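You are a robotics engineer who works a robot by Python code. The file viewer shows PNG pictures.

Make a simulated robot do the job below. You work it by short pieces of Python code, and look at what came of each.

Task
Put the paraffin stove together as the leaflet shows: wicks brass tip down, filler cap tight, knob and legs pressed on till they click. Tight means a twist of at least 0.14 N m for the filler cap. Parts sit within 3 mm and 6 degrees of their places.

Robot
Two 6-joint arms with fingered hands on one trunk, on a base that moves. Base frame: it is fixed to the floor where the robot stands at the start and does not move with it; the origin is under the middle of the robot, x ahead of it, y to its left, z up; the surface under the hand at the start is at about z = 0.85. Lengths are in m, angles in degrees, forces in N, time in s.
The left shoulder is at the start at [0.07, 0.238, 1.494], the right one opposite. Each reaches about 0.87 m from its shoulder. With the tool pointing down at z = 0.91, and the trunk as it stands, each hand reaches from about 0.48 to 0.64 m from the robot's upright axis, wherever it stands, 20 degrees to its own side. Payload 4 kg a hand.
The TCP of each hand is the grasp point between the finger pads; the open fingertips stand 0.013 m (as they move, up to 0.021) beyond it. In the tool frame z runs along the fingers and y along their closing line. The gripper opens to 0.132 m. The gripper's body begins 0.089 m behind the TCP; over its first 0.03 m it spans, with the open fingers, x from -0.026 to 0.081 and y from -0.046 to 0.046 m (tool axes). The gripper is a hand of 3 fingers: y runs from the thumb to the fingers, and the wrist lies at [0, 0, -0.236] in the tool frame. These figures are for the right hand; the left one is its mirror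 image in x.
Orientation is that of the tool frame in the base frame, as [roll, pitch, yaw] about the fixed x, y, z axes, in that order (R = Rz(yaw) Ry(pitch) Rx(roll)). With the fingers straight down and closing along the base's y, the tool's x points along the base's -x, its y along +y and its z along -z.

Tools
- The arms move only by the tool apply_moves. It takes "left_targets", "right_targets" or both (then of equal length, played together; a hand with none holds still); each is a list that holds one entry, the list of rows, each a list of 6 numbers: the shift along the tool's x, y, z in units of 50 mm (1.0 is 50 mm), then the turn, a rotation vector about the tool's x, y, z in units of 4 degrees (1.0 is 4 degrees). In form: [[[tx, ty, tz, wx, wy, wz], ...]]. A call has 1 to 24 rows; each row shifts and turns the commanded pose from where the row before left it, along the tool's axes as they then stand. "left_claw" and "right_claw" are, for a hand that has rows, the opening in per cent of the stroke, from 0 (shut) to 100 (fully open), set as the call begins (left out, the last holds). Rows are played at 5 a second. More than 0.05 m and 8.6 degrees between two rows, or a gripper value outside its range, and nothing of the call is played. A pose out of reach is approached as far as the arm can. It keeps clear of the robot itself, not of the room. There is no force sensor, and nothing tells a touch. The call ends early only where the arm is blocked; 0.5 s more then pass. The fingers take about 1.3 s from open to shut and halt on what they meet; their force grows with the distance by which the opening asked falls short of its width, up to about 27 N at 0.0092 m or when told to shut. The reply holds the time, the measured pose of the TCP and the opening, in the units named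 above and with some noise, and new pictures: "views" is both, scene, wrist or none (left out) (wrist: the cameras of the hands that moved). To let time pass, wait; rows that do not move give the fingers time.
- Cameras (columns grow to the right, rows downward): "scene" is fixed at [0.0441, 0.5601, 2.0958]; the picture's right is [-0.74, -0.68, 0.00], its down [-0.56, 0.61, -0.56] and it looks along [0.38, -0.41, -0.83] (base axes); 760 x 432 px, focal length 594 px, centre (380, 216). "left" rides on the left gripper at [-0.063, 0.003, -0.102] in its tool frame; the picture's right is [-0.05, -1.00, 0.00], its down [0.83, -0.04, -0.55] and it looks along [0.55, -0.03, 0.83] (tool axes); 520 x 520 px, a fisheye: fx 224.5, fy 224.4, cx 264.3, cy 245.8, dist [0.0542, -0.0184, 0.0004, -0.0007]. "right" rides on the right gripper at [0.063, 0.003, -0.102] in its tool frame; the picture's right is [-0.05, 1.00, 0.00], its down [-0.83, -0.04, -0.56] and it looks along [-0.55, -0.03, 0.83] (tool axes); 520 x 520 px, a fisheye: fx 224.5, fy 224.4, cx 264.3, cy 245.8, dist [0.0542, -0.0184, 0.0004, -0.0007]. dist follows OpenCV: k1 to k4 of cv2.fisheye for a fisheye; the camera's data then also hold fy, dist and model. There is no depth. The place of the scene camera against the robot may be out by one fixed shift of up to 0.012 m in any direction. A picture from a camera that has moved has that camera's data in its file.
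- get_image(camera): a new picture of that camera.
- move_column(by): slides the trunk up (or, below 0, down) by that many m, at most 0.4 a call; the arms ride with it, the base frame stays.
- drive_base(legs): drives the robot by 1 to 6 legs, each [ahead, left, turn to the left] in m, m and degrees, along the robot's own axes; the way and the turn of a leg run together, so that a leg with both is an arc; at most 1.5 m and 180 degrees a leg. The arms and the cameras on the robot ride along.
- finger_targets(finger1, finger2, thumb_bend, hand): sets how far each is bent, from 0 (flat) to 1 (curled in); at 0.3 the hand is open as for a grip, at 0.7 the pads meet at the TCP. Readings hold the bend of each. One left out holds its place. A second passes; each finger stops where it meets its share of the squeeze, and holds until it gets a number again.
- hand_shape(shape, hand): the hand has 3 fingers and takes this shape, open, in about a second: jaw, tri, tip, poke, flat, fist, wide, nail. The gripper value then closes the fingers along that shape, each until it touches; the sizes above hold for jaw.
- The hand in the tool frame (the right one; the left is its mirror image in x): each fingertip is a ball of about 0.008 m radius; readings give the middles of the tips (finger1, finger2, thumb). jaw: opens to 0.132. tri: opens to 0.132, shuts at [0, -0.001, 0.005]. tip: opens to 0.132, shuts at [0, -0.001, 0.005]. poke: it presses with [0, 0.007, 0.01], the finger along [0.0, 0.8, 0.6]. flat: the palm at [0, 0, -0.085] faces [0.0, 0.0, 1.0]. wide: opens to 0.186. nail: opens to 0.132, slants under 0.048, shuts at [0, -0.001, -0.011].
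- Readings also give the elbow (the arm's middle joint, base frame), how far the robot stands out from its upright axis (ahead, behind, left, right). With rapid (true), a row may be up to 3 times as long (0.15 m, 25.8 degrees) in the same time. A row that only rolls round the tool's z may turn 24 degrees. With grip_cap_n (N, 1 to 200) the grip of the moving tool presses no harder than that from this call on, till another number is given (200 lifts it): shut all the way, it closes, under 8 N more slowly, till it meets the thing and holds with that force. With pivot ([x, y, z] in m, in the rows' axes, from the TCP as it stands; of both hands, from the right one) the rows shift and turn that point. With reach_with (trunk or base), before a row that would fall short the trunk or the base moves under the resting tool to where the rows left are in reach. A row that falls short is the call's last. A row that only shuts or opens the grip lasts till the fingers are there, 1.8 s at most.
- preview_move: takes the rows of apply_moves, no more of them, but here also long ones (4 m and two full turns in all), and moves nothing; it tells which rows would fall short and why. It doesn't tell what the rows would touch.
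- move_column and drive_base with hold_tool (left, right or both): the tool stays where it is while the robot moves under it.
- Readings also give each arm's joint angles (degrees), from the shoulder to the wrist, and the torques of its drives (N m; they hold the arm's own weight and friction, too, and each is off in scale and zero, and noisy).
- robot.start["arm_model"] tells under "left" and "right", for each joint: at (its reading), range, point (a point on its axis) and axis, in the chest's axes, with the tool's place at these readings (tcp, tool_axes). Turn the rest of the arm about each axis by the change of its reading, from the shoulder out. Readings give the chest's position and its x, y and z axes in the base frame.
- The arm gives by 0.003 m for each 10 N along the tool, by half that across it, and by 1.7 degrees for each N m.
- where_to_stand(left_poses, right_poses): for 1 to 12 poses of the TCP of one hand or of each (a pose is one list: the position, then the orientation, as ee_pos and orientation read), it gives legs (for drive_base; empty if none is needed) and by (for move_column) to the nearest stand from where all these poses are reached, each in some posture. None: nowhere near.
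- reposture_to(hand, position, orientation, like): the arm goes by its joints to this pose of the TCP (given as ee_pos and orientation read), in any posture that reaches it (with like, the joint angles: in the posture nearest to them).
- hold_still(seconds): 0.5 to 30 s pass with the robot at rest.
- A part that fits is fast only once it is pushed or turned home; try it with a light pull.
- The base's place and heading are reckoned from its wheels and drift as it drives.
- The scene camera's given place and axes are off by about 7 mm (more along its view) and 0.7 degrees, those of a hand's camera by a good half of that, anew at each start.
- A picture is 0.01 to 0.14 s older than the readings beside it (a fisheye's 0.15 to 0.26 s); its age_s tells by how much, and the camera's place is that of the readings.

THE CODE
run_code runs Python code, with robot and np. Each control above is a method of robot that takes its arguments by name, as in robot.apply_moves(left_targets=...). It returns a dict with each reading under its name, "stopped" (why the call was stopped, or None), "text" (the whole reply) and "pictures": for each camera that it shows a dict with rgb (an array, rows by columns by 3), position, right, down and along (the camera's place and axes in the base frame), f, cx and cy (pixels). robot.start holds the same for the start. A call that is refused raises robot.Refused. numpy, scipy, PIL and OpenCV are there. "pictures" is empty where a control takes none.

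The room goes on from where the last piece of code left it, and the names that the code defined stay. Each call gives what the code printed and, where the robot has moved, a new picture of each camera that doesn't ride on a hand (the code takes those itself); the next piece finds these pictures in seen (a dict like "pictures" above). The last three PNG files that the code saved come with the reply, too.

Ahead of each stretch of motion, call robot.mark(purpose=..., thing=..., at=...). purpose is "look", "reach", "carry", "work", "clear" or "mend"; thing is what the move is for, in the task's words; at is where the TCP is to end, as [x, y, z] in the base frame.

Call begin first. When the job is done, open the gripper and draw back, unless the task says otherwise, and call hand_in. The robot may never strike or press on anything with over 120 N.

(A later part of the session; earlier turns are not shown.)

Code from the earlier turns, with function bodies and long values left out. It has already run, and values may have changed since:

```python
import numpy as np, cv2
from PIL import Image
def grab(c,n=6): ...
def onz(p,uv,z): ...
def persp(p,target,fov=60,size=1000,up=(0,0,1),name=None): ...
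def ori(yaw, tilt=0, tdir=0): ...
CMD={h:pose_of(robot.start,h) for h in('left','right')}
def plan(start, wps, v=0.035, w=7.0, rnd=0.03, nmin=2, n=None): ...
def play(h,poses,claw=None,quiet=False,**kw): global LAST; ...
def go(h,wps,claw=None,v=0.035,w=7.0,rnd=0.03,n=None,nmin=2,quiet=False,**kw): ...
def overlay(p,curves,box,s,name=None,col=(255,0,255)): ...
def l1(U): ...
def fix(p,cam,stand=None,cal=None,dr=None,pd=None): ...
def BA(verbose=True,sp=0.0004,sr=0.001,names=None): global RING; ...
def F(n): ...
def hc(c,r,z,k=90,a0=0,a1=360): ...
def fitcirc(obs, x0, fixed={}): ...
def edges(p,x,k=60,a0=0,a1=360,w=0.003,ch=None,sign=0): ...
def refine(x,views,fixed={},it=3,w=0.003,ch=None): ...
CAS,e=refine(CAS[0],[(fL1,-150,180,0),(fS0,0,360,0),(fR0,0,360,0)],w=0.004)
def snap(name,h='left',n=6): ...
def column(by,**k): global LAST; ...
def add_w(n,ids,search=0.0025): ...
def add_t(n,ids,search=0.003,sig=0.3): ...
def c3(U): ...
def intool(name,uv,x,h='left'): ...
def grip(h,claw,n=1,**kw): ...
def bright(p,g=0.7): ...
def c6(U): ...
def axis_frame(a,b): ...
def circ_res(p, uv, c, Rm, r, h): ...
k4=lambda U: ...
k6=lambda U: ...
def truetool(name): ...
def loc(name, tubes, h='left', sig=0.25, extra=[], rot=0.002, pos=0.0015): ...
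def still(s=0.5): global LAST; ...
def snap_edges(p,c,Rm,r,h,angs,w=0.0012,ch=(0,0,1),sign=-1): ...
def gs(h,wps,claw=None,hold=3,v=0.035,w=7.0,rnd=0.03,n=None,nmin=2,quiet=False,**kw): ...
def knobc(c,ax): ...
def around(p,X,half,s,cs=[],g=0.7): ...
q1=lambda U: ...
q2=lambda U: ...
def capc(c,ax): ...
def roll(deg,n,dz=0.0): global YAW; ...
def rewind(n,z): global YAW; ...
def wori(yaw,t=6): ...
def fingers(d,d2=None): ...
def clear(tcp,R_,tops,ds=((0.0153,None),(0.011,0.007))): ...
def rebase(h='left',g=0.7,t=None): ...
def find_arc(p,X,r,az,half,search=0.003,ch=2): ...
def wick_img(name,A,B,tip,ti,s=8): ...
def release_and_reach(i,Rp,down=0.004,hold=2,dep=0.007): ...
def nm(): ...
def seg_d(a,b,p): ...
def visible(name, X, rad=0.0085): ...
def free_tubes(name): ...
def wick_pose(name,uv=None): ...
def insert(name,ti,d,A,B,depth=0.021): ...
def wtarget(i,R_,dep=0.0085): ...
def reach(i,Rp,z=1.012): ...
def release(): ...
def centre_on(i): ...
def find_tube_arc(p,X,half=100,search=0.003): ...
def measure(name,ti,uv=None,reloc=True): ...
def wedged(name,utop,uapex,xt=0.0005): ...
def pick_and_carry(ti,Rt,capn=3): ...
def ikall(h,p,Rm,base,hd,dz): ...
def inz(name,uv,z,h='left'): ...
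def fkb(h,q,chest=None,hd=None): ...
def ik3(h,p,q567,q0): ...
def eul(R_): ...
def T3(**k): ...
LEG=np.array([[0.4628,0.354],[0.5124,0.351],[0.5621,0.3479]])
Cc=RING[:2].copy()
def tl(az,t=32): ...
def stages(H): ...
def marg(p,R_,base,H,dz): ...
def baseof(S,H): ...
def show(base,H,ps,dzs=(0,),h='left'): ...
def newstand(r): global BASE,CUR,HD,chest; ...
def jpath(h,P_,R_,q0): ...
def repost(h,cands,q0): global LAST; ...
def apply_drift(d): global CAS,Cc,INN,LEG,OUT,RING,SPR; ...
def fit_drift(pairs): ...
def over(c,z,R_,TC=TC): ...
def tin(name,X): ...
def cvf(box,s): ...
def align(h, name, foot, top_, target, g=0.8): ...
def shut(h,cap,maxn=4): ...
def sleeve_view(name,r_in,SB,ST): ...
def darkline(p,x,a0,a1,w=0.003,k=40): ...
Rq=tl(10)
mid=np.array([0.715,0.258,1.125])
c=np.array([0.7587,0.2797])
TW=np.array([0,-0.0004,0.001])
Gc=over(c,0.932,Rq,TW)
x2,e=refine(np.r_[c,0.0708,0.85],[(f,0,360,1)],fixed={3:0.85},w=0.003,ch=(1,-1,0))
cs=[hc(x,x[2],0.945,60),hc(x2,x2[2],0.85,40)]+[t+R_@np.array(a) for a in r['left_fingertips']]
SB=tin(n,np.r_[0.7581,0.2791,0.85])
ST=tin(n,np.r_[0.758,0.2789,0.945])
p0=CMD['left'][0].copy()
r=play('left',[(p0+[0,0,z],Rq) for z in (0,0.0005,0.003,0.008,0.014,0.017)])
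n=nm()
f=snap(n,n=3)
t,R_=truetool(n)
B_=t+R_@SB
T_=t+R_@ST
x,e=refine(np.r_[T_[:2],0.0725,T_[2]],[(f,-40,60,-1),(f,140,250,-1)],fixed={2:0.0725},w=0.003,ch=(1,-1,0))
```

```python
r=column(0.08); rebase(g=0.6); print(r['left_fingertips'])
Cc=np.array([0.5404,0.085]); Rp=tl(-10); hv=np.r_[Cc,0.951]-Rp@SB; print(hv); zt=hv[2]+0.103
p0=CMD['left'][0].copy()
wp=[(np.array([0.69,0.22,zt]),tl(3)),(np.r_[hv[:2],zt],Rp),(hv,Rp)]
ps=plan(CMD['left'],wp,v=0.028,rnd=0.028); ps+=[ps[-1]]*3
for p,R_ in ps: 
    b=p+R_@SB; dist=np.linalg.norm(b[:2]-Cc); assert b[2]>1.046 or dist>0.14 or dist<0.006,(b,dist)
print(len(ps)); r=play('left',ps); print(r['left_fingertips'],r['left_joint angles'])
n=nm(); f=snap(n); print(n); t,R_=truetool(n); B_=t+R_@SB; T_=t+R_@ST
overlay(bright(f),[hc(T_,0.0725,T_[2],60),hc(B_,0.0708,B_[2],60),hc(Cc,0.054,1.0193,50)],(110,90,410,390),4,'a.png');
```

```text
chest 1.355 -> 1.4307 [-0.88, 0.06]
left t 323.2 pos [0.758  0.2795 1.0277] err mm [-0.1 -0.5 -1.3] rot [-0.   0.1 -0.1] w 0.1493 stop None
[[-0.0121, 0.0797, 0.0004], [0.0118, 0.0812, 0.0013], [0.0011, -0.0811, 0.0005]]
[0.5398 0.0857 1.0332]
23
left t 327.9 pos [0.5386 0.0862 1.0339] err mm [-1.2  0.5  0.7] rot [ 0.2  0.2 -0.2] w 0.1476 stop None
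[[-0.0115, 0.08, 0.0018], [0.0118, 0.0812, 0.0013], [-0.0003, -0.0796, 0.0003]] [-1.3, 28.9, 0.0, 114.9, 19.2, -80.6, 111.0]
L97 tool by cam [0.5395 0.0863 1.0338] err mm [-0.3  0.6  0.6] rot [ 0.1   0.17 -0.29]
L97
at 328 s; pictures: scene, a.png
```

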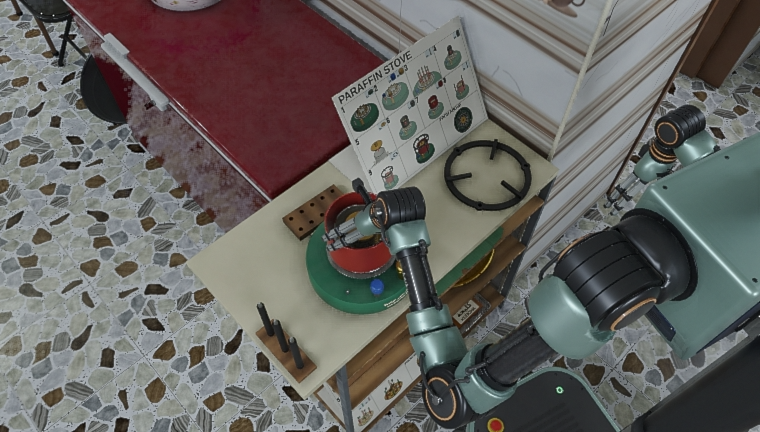

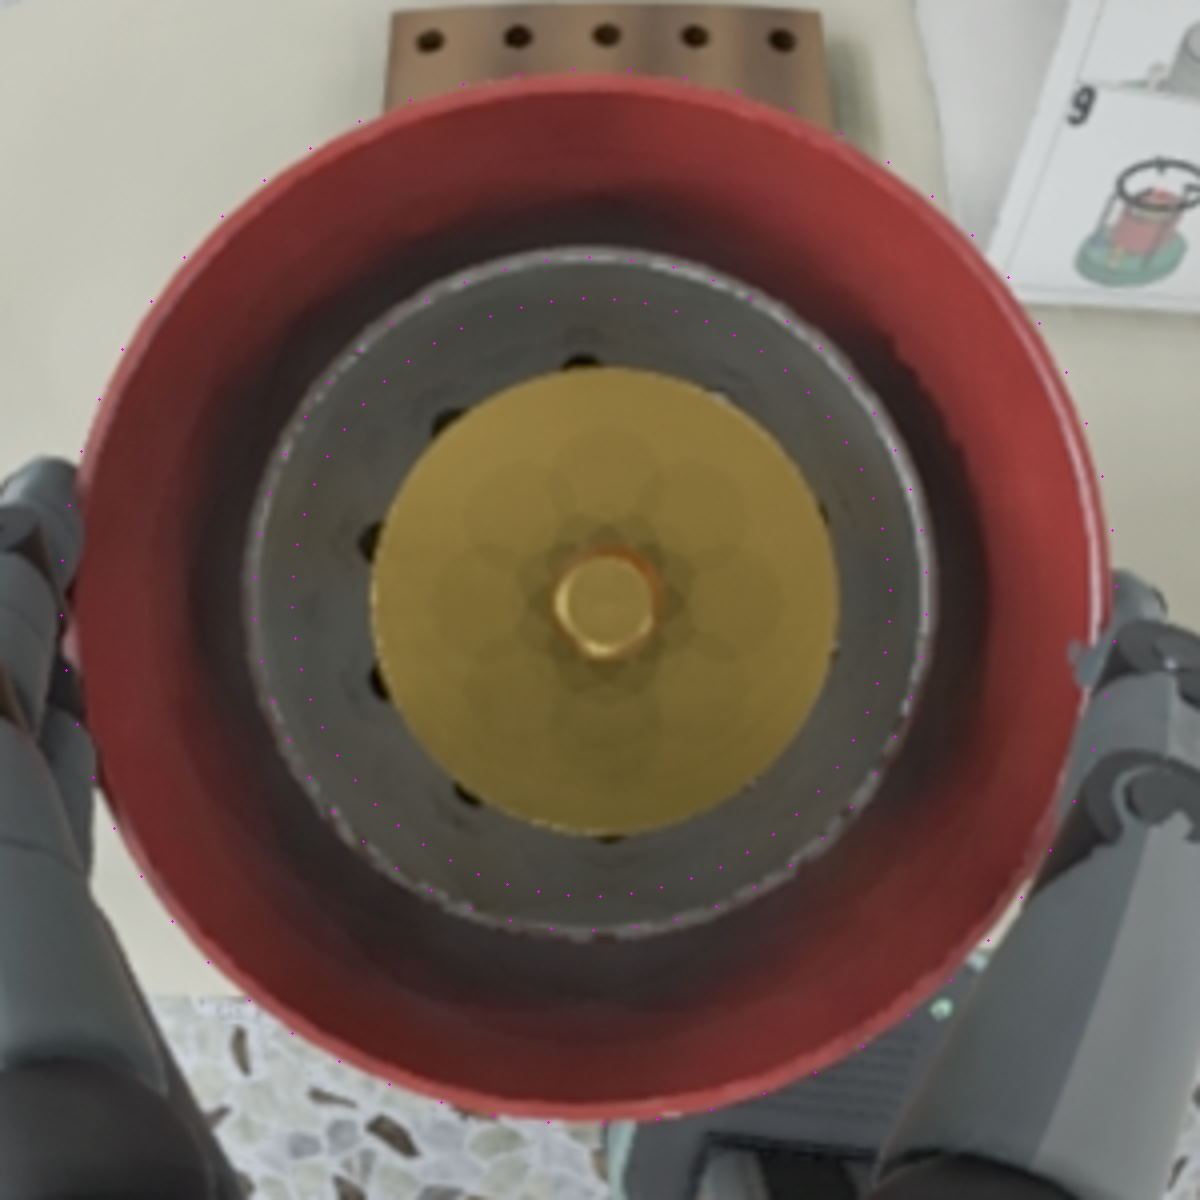

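```python
for k in ('L95','L96','L97'):
    g=F(k); t,R_=truetool(k); T_=t+R_@ST; B_=t+R_@SB
    x,e=refine(np.r_[T_[:2],0.0725,T_[2]],[(g,-55,55,-1),(g,135,225,-1)],fixed={2:0.0725},w=0.003,ch=(1,-1,0)); print(k,x,e,'rim in tool',np.round(tin(k,x[[0,1,3]])*1000,1))
    if k=='L96': x2,e=refine(np.r_[B_[:2],0.0708,B_[2]],[(g,0,360,-1)],fixed={3:B_[2]},w=0.003); print('foot',x2,e,np.round((x2-x)[:2]*1000,1))
xc=x
xo,e=refine(np.r_[Cc,0.054,1.0193],[(f,0,360,1)],fixed={3:1.0193},w=0.002); print('sleeve',xo,e)
xd,e=refine(np.r_[Cc,0.0359,1.0226],[(f,0,360,-1)],fixed={3:1.0226},w=0.004,ch=(1,0,-1)); print('disc',xd,e)
s_=grab('scene',10); S_=fix(s_,'scene'); Sref=F('S6')
Image.fromarray(np.hstack([overlay(bright(S_),[],(320,215,400,290),12),overlay(bright(Sref),[],(320,215,400,290),12)])).save('b.png')
```

```text
L95 [0.758  0.2788 0.0725 0.945 ] 0.11 rim in tool [ -7.3  -0.9 -10.6]
L96 [0.7586 0.2794 0.0725 0.9603] 0.1 rim in tool [ -7.2  -0.5 -10.2]
foot [0.7588 0.2798 0.0707 0.8656] 0.12 [0.2 0.4]
L97 [0.5396 0.0856 0.0725 1.0458] 0.12 rim in tool [ -6.6  -0.6 -10. ]
sleeve [0.5402 0.0852 0.0533 1.0193] 0.39
disc [0.539  0.0829 0.0358 1.0226] 0.12
at 328 s; pictures: b.png
```

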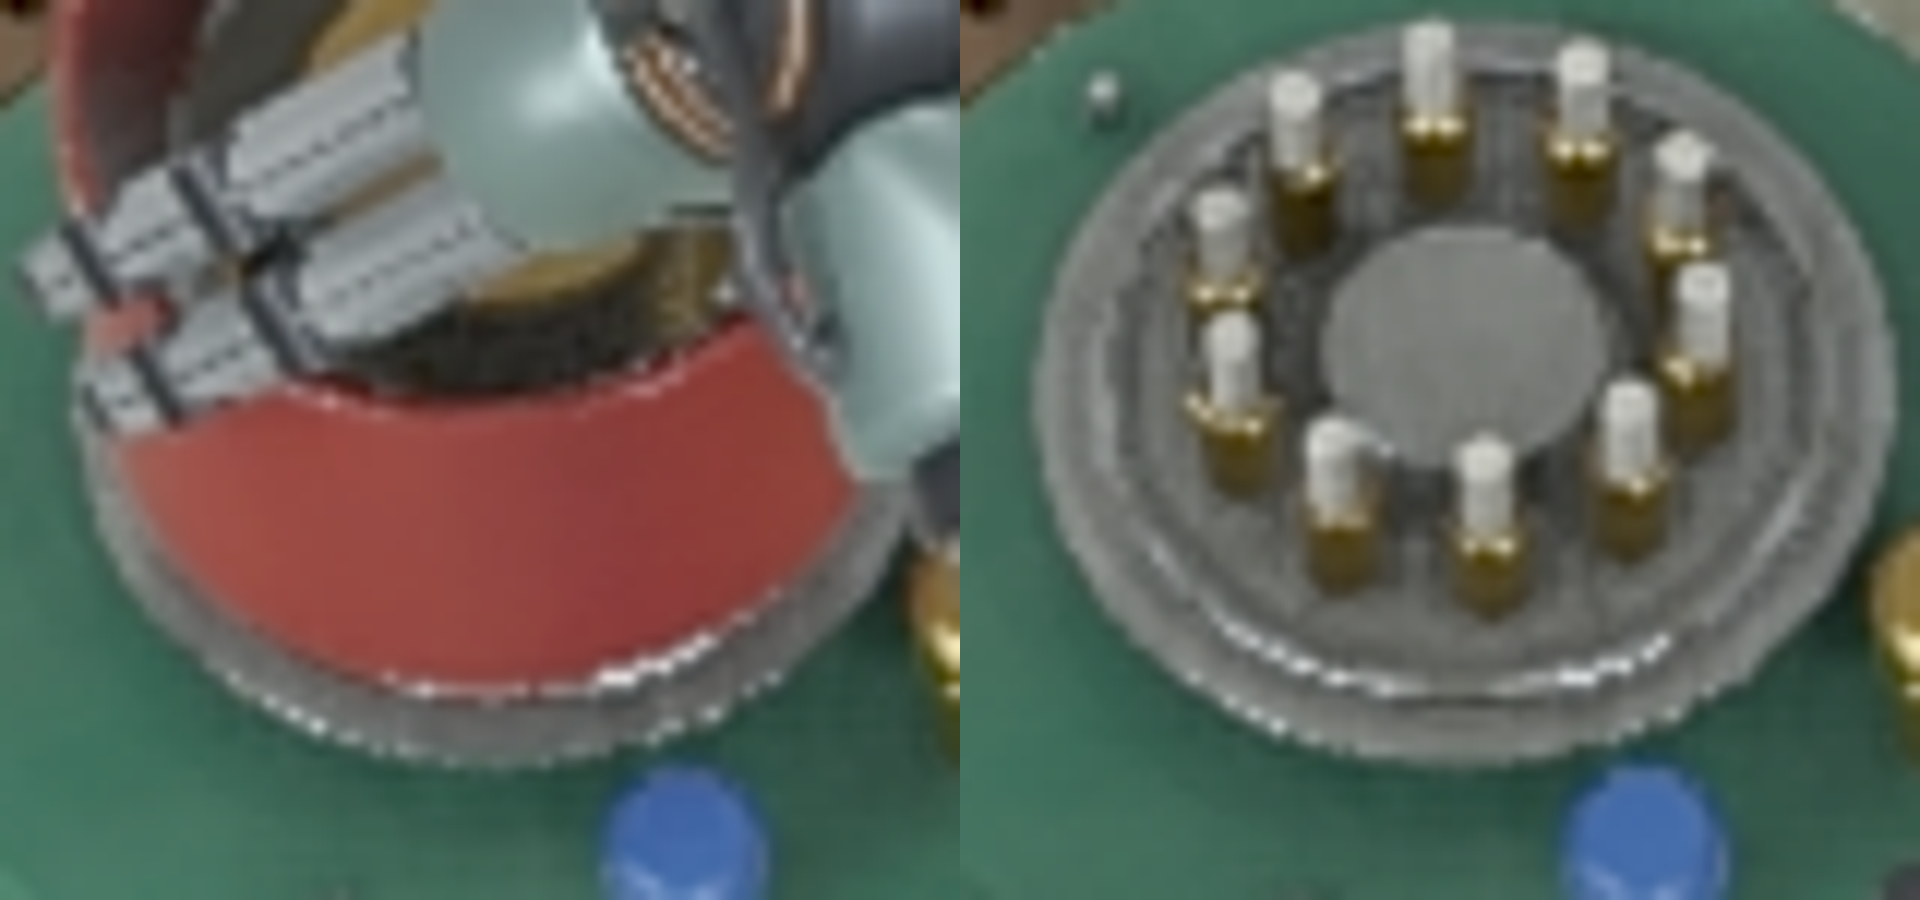

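```python
ST=tin('L97',xc[[0,1,3]]); SB=tin('L97',xc[[0,1,3]]+[0.0003,0.0002,-0.095])
rebase(g=0.8,t=truetool('L97')[0]); p0=CMD['left'][0].copy(); RS=CMD['left'][1]; dxy=np.array([0.0004,-0.0011]); D=0.9343-0.9508
r=play('left',[(p0+np.r_[dxy,z],RS) for z in (-0.003,-0.008,-0.012,-0.015,D,D-0.001,D-0.001,D-0.001)]); print(r['left_fingertips'],r['left_joint torques'])
n=nm(); f=snap(n); print(n); t,R_=truetool(n); T_=t+R_@ST; print('foot by hand',t+R_@SB)
x,e=refine(np.r_[T_[:2],0.0725,T_[2]],[(f,-55,55,-1),(f,135,225,-1)],fixed={2:0.0725},w=0.003,ch=(1,-1,0)); print(x,e,'rim in tool',np.round(tin(n,x[[0,1,3]])*1000,1))
xo,e=refine(np.r_[Cc,0.0533,1.0193],[(f,0,360,1)],fixed={3:1.0193},w=0.002); print('sleeve',xo,e)
xd,e=refine(np.r_[Cc,0.0359,1.0226],[(f,0,360,-1)],fixed={3:1.0226},w=0.004,ch=(1,0,-1)); print('disc',xd,e)
s_=grab('scene',10); overlay(bright(fix(s_,'scene')),[],(320,200,400,290),11,'b.png');
```

```text
left t 329.6 pos [0.5401 0.0841 1.0186] err mm [ 0.2 -1.   2.4] rot [ 0.2 -0.  -0.3] w 0.1477 stop None
[[-0.0115, 0.08, 0.0018], [0.0118, 0.0812, 0.0013], [-0.0003, -0.0805, -0.0008]] [6.95, 5.19, 0.43, 4.11, -0.49, 0.23, 0.11]
L98 tool by cam [0.5393 0.0849 1.0193] err mm [-0.6 -0.2  3.1] rot [ 0.3  -0.03 -0.19]
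L98
foot by hand [0.5401 0.0848 0.9363]
[0.5401 0.0843 0.0725 1.0317] 0.12 rim in tool [ -7.3  -0.4 -10.1]
sleeve [0.5396 0.0858 0.054  1.0193] 0.23
disc [0.5381 0.0833 0.0362 1.0226] 0.07
at 330 s; pictures: scene, b.png
```

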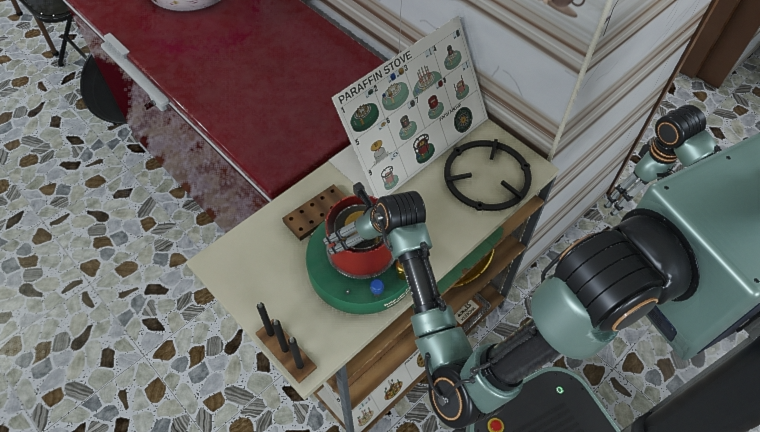

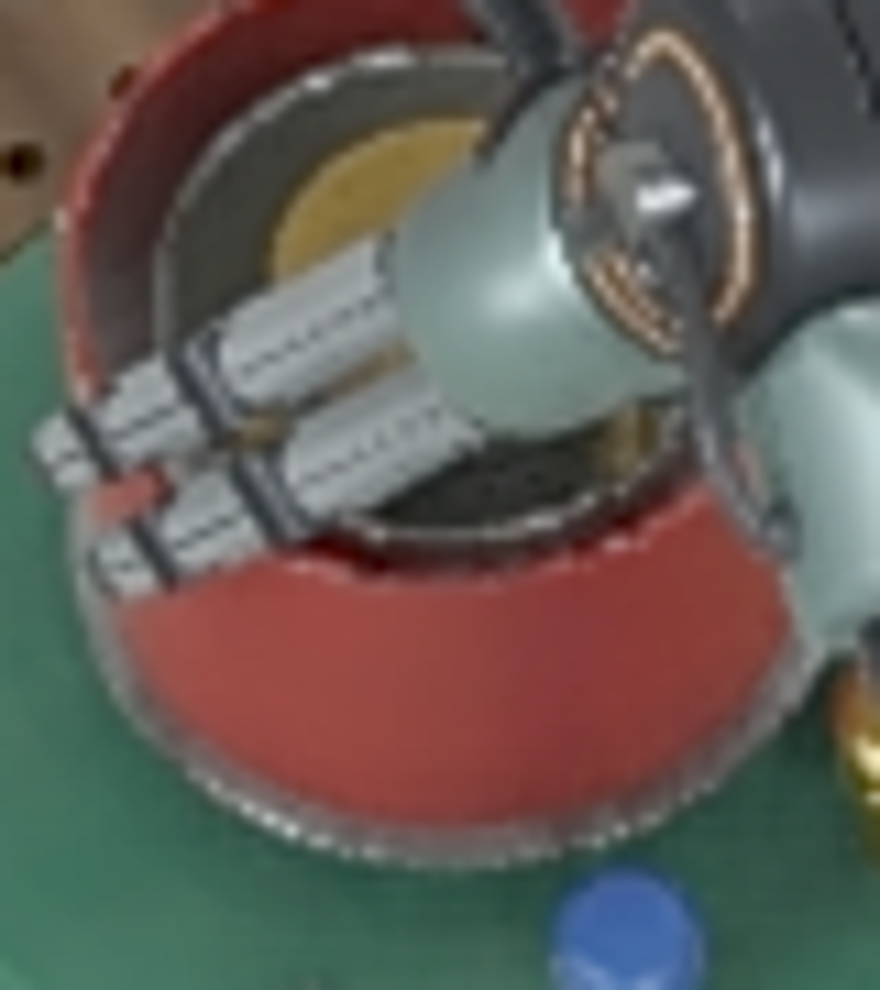

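```python
p0=CMD['left'][0].copy()
robot.mark(purpose='clear',thing='casing',at=(p0+[0,0,0.05]).tolist())
r=play('left',[(p0+[0,0,0.0015],RS)]*3,claw=92); print(r['left_fingertips'],r['left_joint torques'])
n=nm(); f=snap(n); print(n); t,R_=truetool(n)
def burner(name):
    f=F(name)
    xd,e=refine(np.r_[0.539,0.083,0.0359,1.0226],[(f,0,360,-1)],fixed={2:0.0359},w=0.004,ch=(1,0,-1)); print('disc',xd,e)
    xo,e=refine(np.r_[Cc,0.0535,1.0193],[(f,0,360,1)],fixed={3:xd[3]-0.0033},w=0.002); print('sleeve',xo,e)
    x,e=refine(np.r_[Cc,0.0725,1.030],[(f,0,360,-1)],fixed={2:0.0725},w=0.003,ch=(1,-1,0)); print('casing',x,e,'rel. to disc mm',np.round((x-xd)[[0,1,3]]*1000,1))
    return x,xo,xd
x,xo,xd=burner(n)
overlay(bright(f),[hc(x,0.0725,x[3],60)],(110,90,410,390),4,'a.png');
s_=grab('scene',10); overlay(bright(fix(s_,'scene')),[],(320,200,400,290),11,'b.png');
```

```text
left t 330.7 pos [0.541  0.0855 1.0189] err mm [1.1 0.4 1.2] rot [ 0.1 -0.  -0.2] w 0.1725 stop None
[[-0.0116, 0.0925, -0.006], [0.012, 0.0931, -0.0061], [-0.0001, -0.0937, -0.0088]] [6.96, 6.09, 0.13, 5.26, -0.15, 0.49, -0.01]
L99 tool by cam [0.5403 0.0873 1.0182] err mm [0.4 2.3 0.5] rot [ 0.12  0.05 -0.17]
L99
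disc [0.5385 0.0848 0.0359 1.0228] 0.07
sleeve [0.5399 0.0873 0.0536 1.0195] 0.25
casing [0.5405 0.0857 0.0725 1.0307] 0.2 rel. to disc mm [2.  0.9 7.9]
at 331 s; pictures: scene, a.png, b.png
```

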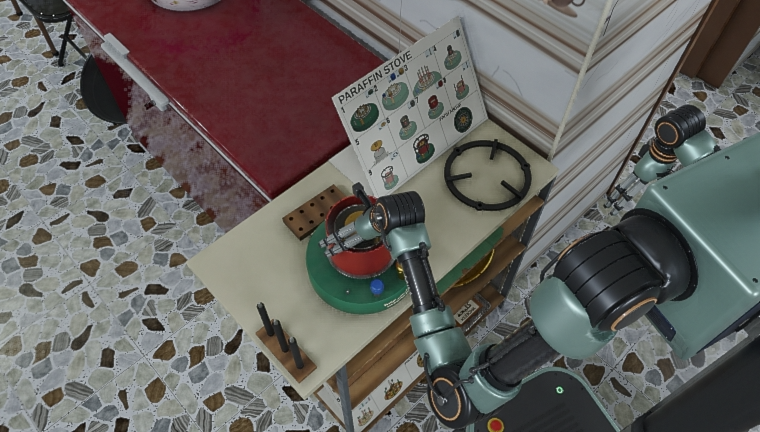

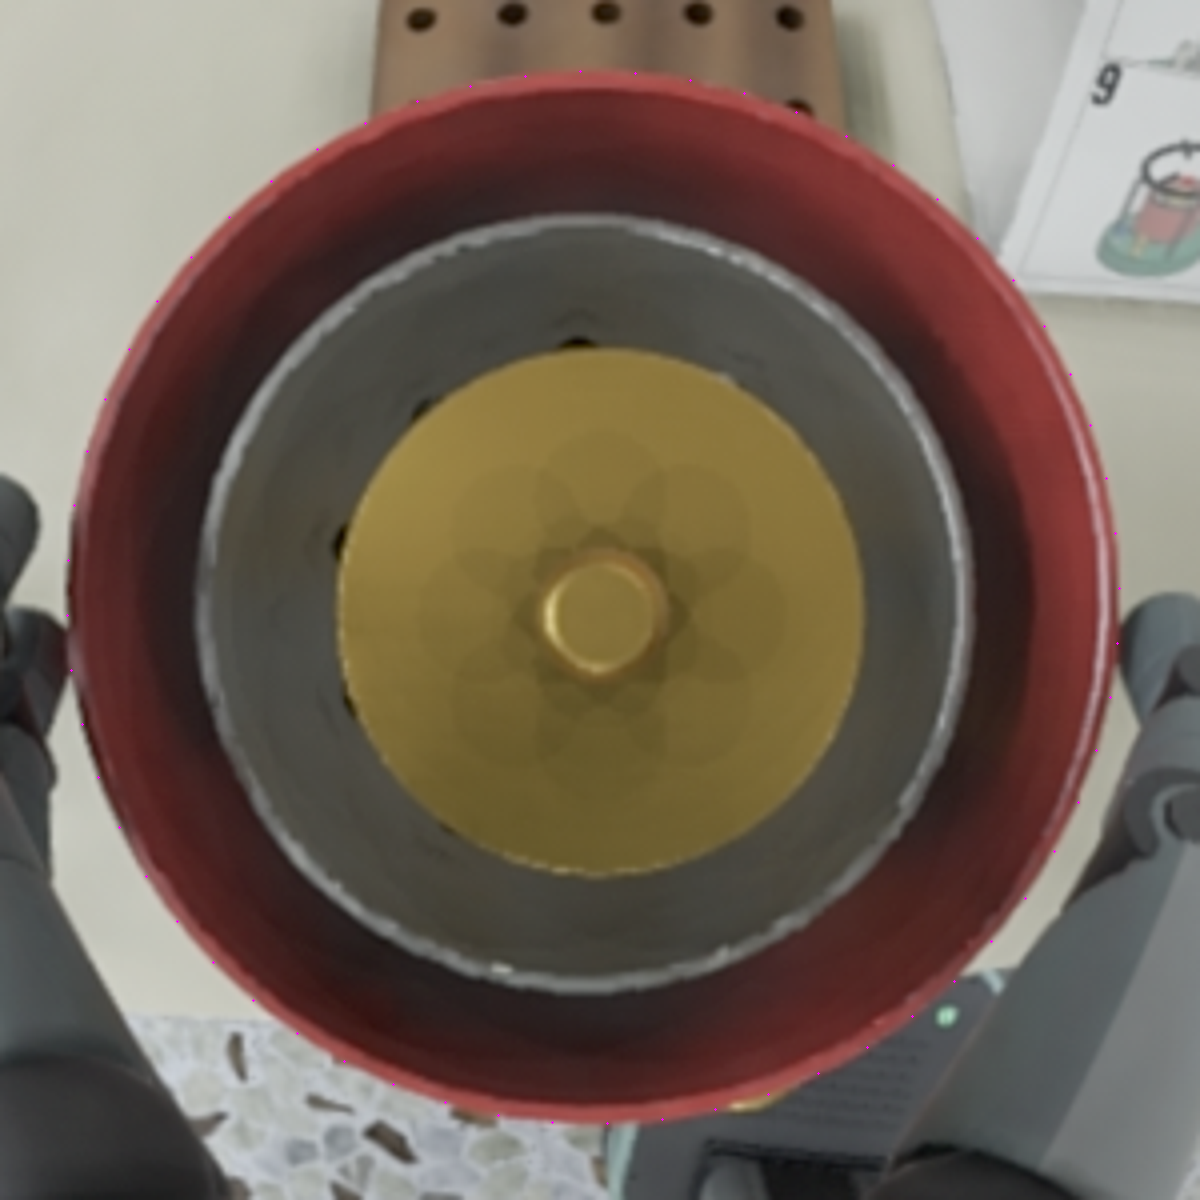

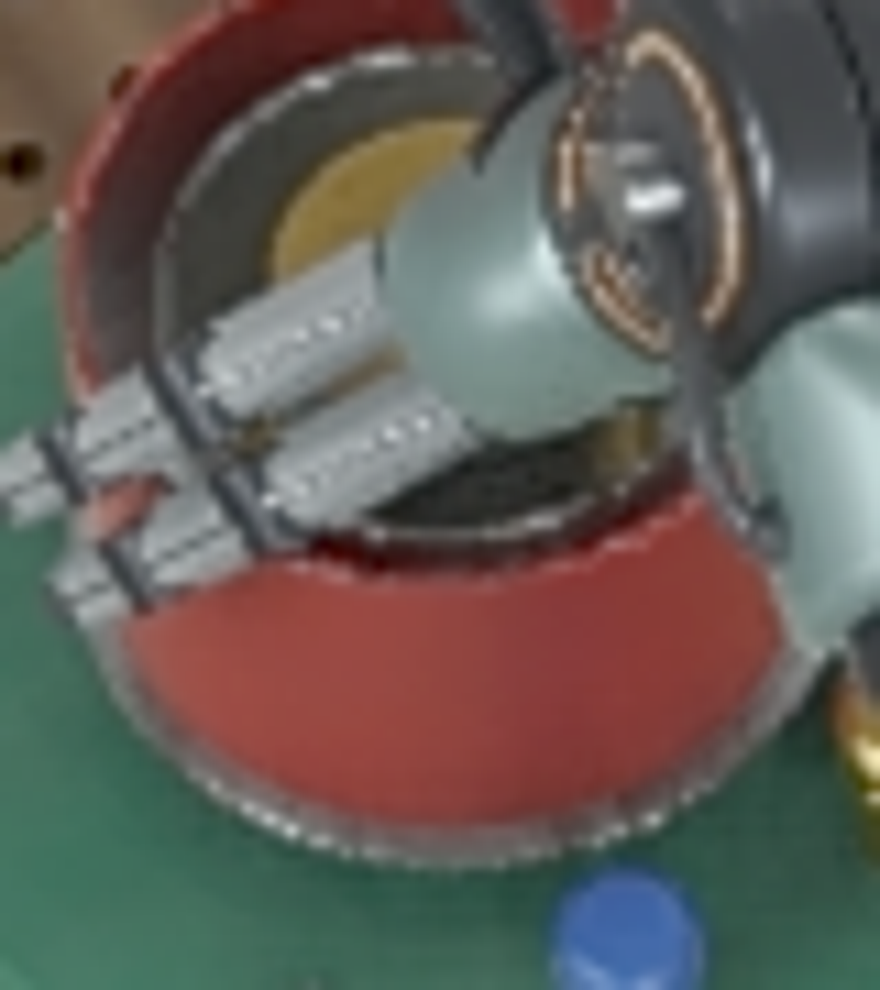

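```python
p0=CMD['left'][0].copy()
go('left',[(p0+[0,0.004,0.048],RS)],n=2,quiet=True)
LP=np.array([0,-0.003,0]); Rv=ori(177); Gl=np.r_[LEG[2],0.935]-Rv@LP; print(LEG,Gl)
robot.mark(purpose='reach',thing='leg',at=Gl.tolist())
wp=[(np.array([0.552,0.22,1.072]),ori(175,14,0)),(Gl+[0,0,0.112],Rv)]
r=gs('left',wp,claw=17,v=0.034,rnd=0.05); print(r['left_fingertips'],r['left_joint angles'])
n=nm(); f=snap(n); print(n); t,R_=truetool(n)
overlay(bright(f),[hc(l,0.007,1.002,16) for l in LEG]+[hc(l,0.007,0.862,12) for l in LEG]+[np.r_[l,1.017] for l in LEG],(170,90,350,340),5,'a.png');
Image.fromarray(bright(f)['rgb']).resize((1040,1040),Image.BICUBIC).save('b.png')
```

```text
[[0.4661 0.3531]
 [0.5157 0.3501]
 [0.5654 0.347 ]] [0.5656 0.35   0.935 ]
left t 334.7 pos [0.5648 0.3497 1.0469] err mm [-0.8 -0.3 -0.1] rot [ 0.   0.1 -0.3] w 0.0314 stop None
[[-0.0123, 0.0195, 0.0038], [0.0121, 0.0191, 0.0039], [0.0004, -0.0215, 0.0026]] [19.0, 55.4, 0.0, 68.8, 51.5, -96.3, 89.3]
L100 tool by cam [0.5646 0.3496 1.0474] err mm [-0.9 -0.5  0.4] rot [-0.04  0.15 -0.13]
L100
at 335 s; pictures: scene, a.png, b.png
```

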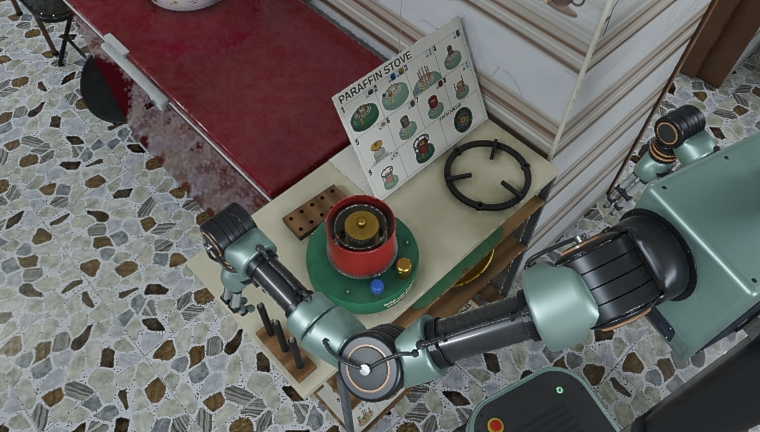

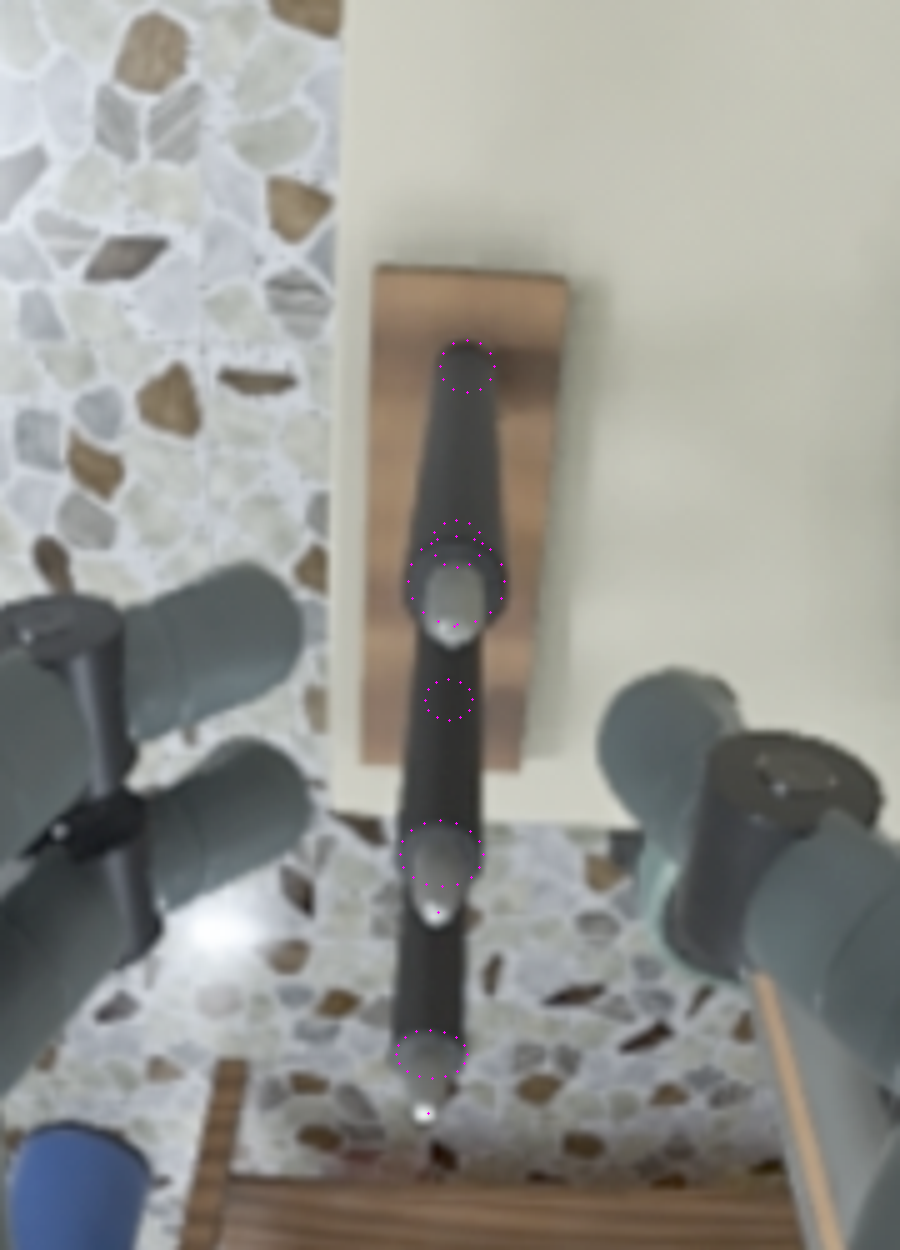

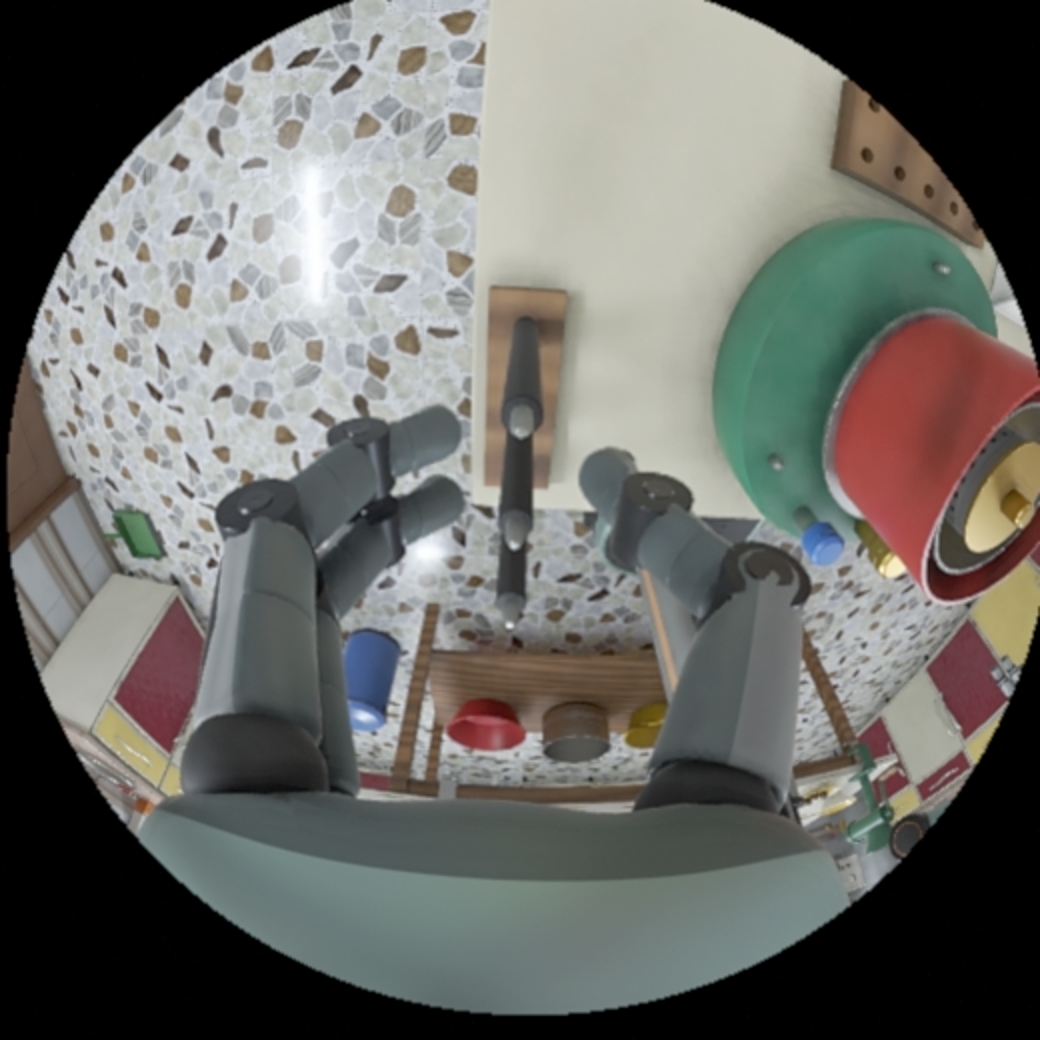

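```python
q=persp(bright(f),[*Cc,0.98],42,900); overlay(q,[hc(Cc,0.0725,0.935,90),hc(Cc,0.0725,1.030,90),hc(Cc,0.080,0.9343,90)],(0,0,900,900),1,'b.png')
cv=cvf((170,90),5); c=onz(f,cv((456,587)),1.002); print(c, onz(f,cv((466,369)),0.862))
LP=np.array([0,-0.0028,0]); Gl=np.r_[c[:2],0.934]-Rv@LP
rebase(g=0.8,t=truetool('L100')[0])
r=gs('left',[(Gl+[0,0,0.09],Rv),(Gl+[0,0,0.006],Rv)],v=0.028,rnd=0.005,hold=0,quiet=True)
r=play('left',[(Gl+[0,0,z],Rv) for z in (0.002,0)],claw=12); print(r['left_joint torques'])
r,g=shut('left',14); print(r['left_fingertips'],r['left_width'])
n=nm(); f=snap(n); print(n); t,R_=truetool(n)
overlay(bright(f),[hc(c,0.0075,z,16) for z in (0.862,0.93,1.0)],(180,110,340,420),4,'a.png');
```

```text
[0.5644 0.3471 1.002 ] [0.5646 0.3473 0.862 ]
left t 337.1 pos [0.5661 0.3504 0.9339] err mm [ 1.5  0.5 -0.1] rot [ 0.   0.1 -0.3] w 0.0227 stop None
[9.34, 12.4, 0.27, 4.33, -0.06, 0.0, 0.05]
gap 0.0215 338.4
[[-0.0122, 0.0096, 0.0052], [0.0112, 0.0132, 0.0047], [-0.0005, -0.0101, 0.0028]] 0.0066
L101 tool by cam [0.565  0.3518 0.9346] err mm [0.4 1.9 0.6] rot [-0.03  0.2  -0.19]
L101
at 338 s; pictures: scene, b.png, a.png
```

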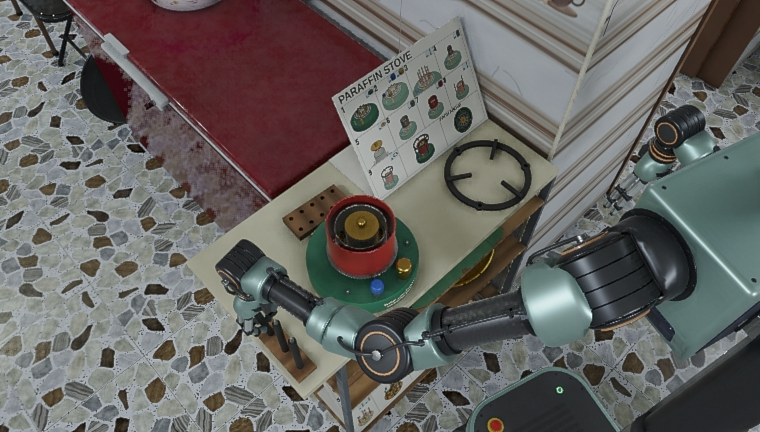

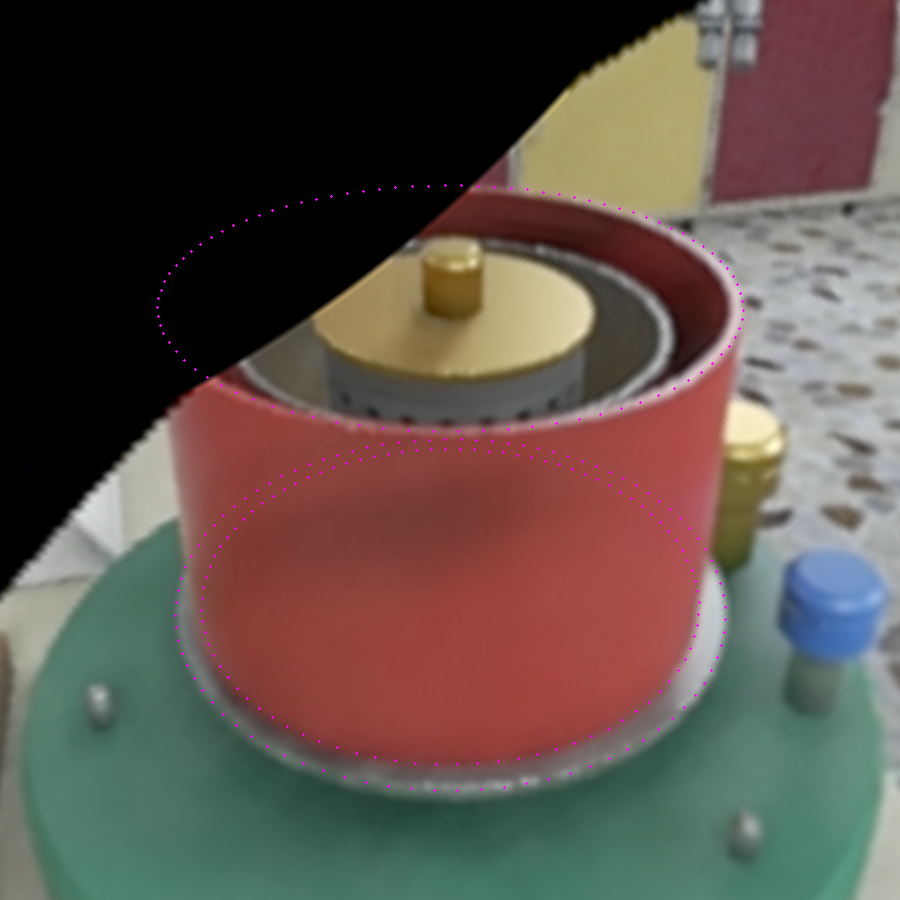

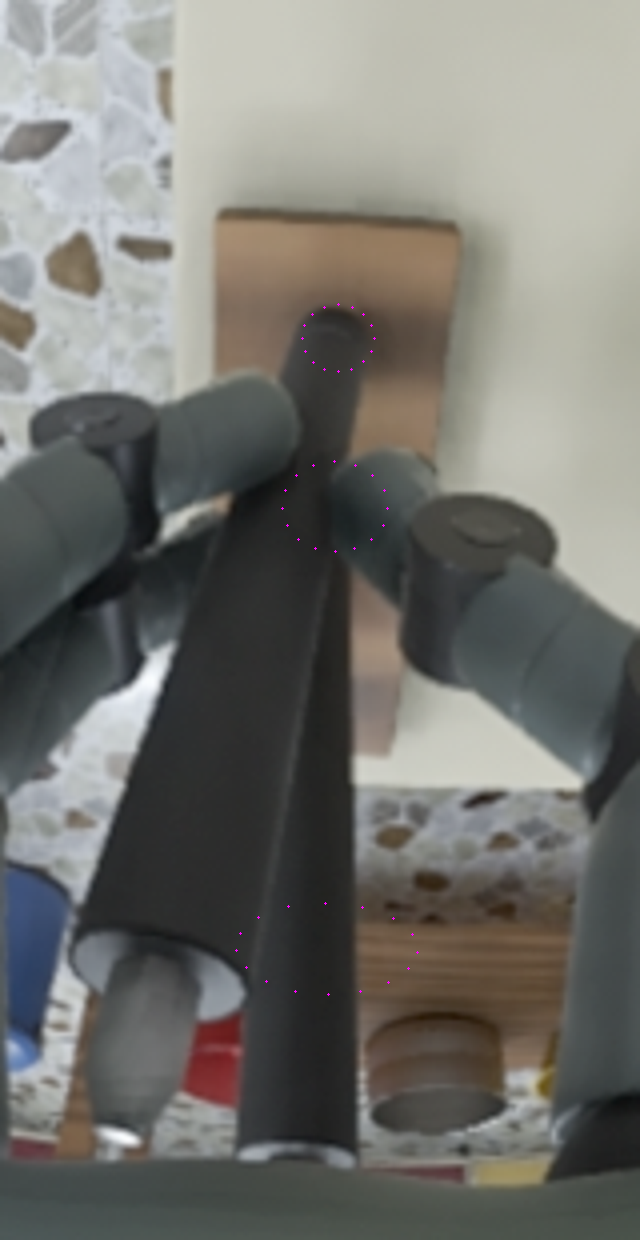

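```python
cv=cvf((180,110),4)
ft=onz(f,cv((331,339)),0.862); print('foot',ft,tin(n,ft))
for z in (1.0,1.002):
    a=onz(f,cv((72,950)),z);b=onz(f,cv((248,995)),z); print('shoulder',(a+b)/2,np.linalg.norm(a-b),tin(n,(a+b)/2))
pt=onz(f,cv((118,1138)),1.017); print('pin',pt,tin(n,pt))
print('foot of leg 2 shoulder',onz(f,cv((297,1155)),1.002))
Image.fromarray(bright(f,0.5)['rgb'][100:430,170:350]).resize((720,1320),Image.BICUBIC).save('a.png')
```

```text
foot [0.5642 0.3485 0.862 ] [ 0.0003 -0.0033  0.0726]
shoulder [0.5597 0.3616 1.    ] 0.01616675520800786 [ 0.006   0.0095 -0.0654]
shoulder [0.5633 0.3608 1.002 ] 0.015343231198912495 [ 0.0024  0.0089 -0.0674]
pin [0.5643 0.362  1.017 ] [ 0.0015  0.0101 -0.0824]
foot of leg 2 shoulder [0.5165 0.3513 1.002 ]
at 338 s; pictures: a.png
```

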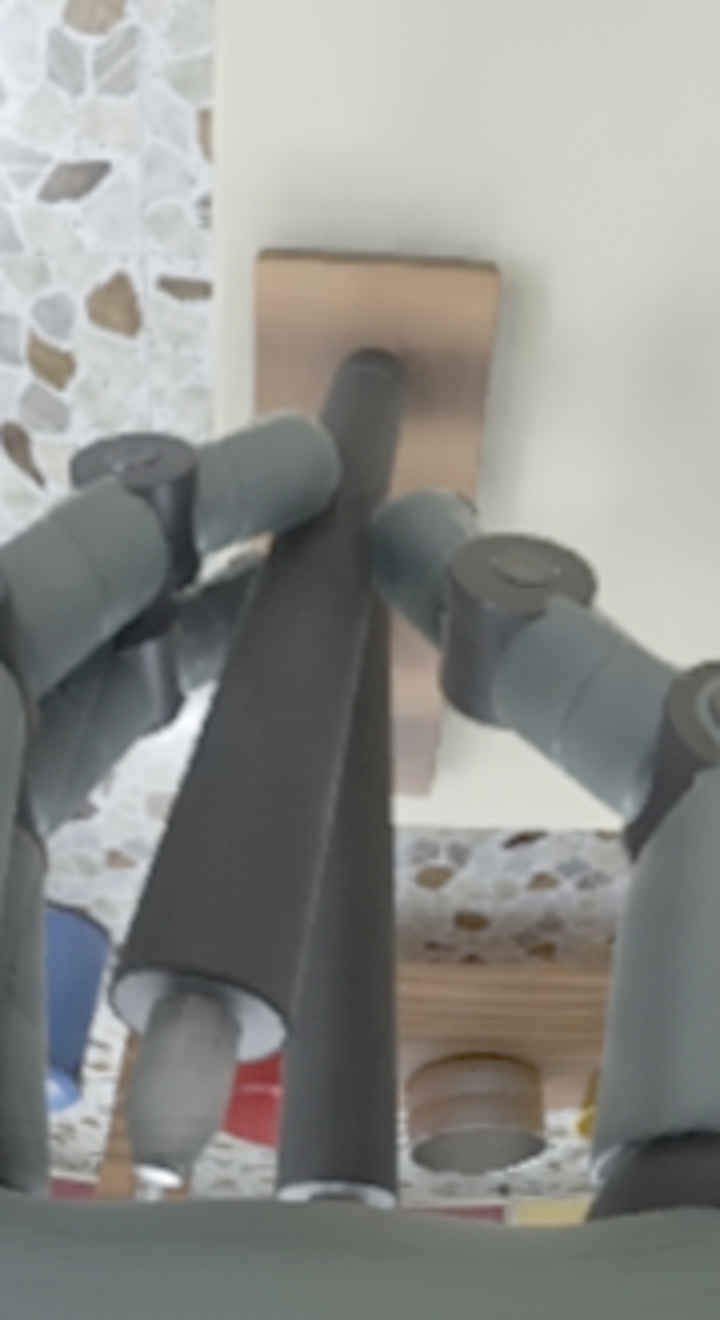

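```python
SA=np.array([0.6455,0.0777,0.915])
robot.mark(purpose='carry',thing='leg',at=[SA[0],SA[1],0.976])
p0=CMD['left'][0].copy(); p1=p0+Rv@[0,-0.006,0]
FT=np.array([0.001,0.0027,0.0726]); Ra=ori(176); hv=SA+[0,0,0.011]-Ra@FT
ps=[(p0+Rv@[0,-0.003,0],Rv),(p1,Rv),(p1+[0,0,0.001],Rv),(p1+[0,0,0.005],Rv),(p1+[0,0,0.013],Rv)]
ps+=plan(ps[-1],[(p1+[0,0,0.035],Rv),(np.array([0.645,0.25,1.003]),Ra),(hv+[0.008,0.05,0.004],Ra),(hv,Ra)],v=0.03,rnd=0.025); ps+=[ps[-1]]*3; print(len(ps))
r=play('left',ps); print(r['left_fingertips'],r['left_joint angles'],r['left_joint torques'])
n=nm(); f=snap(n); print(n); t,R_=truetool(n)
overlay(bright(f,0.55),[hc(t+R_@FT,0.0075,(t+R_@FT)[2],16),SA],(170,100,350,430),4,'a.png');
```

```text
22
left t 342.9 pos [0.6463 0.0745 0.998 ] err mm [-0.  -0.4 -0.6] rot [ 0.1 -0.  -0.1] w 0.0039 stop None
[[-0.0122, 0.0078, 0.0052], [0.0112, 0.0132, 0.0047], [0.0006, -0.0098, 0.0047]] [45.5, 15.9, 0.0, 48.8, 11.0, -95.2, 95.3] [16.28, 3.82, 0.16, 5.46, -0.02, -0.01, -0.01]
L102 tool by cam [0.6455 0.0746 0.9985] err mm [-0.8 -0.4 -0.1] rot [ 0.16  0.06 -0.25]
L102
at 343 s; pictures: scene, a.png
```

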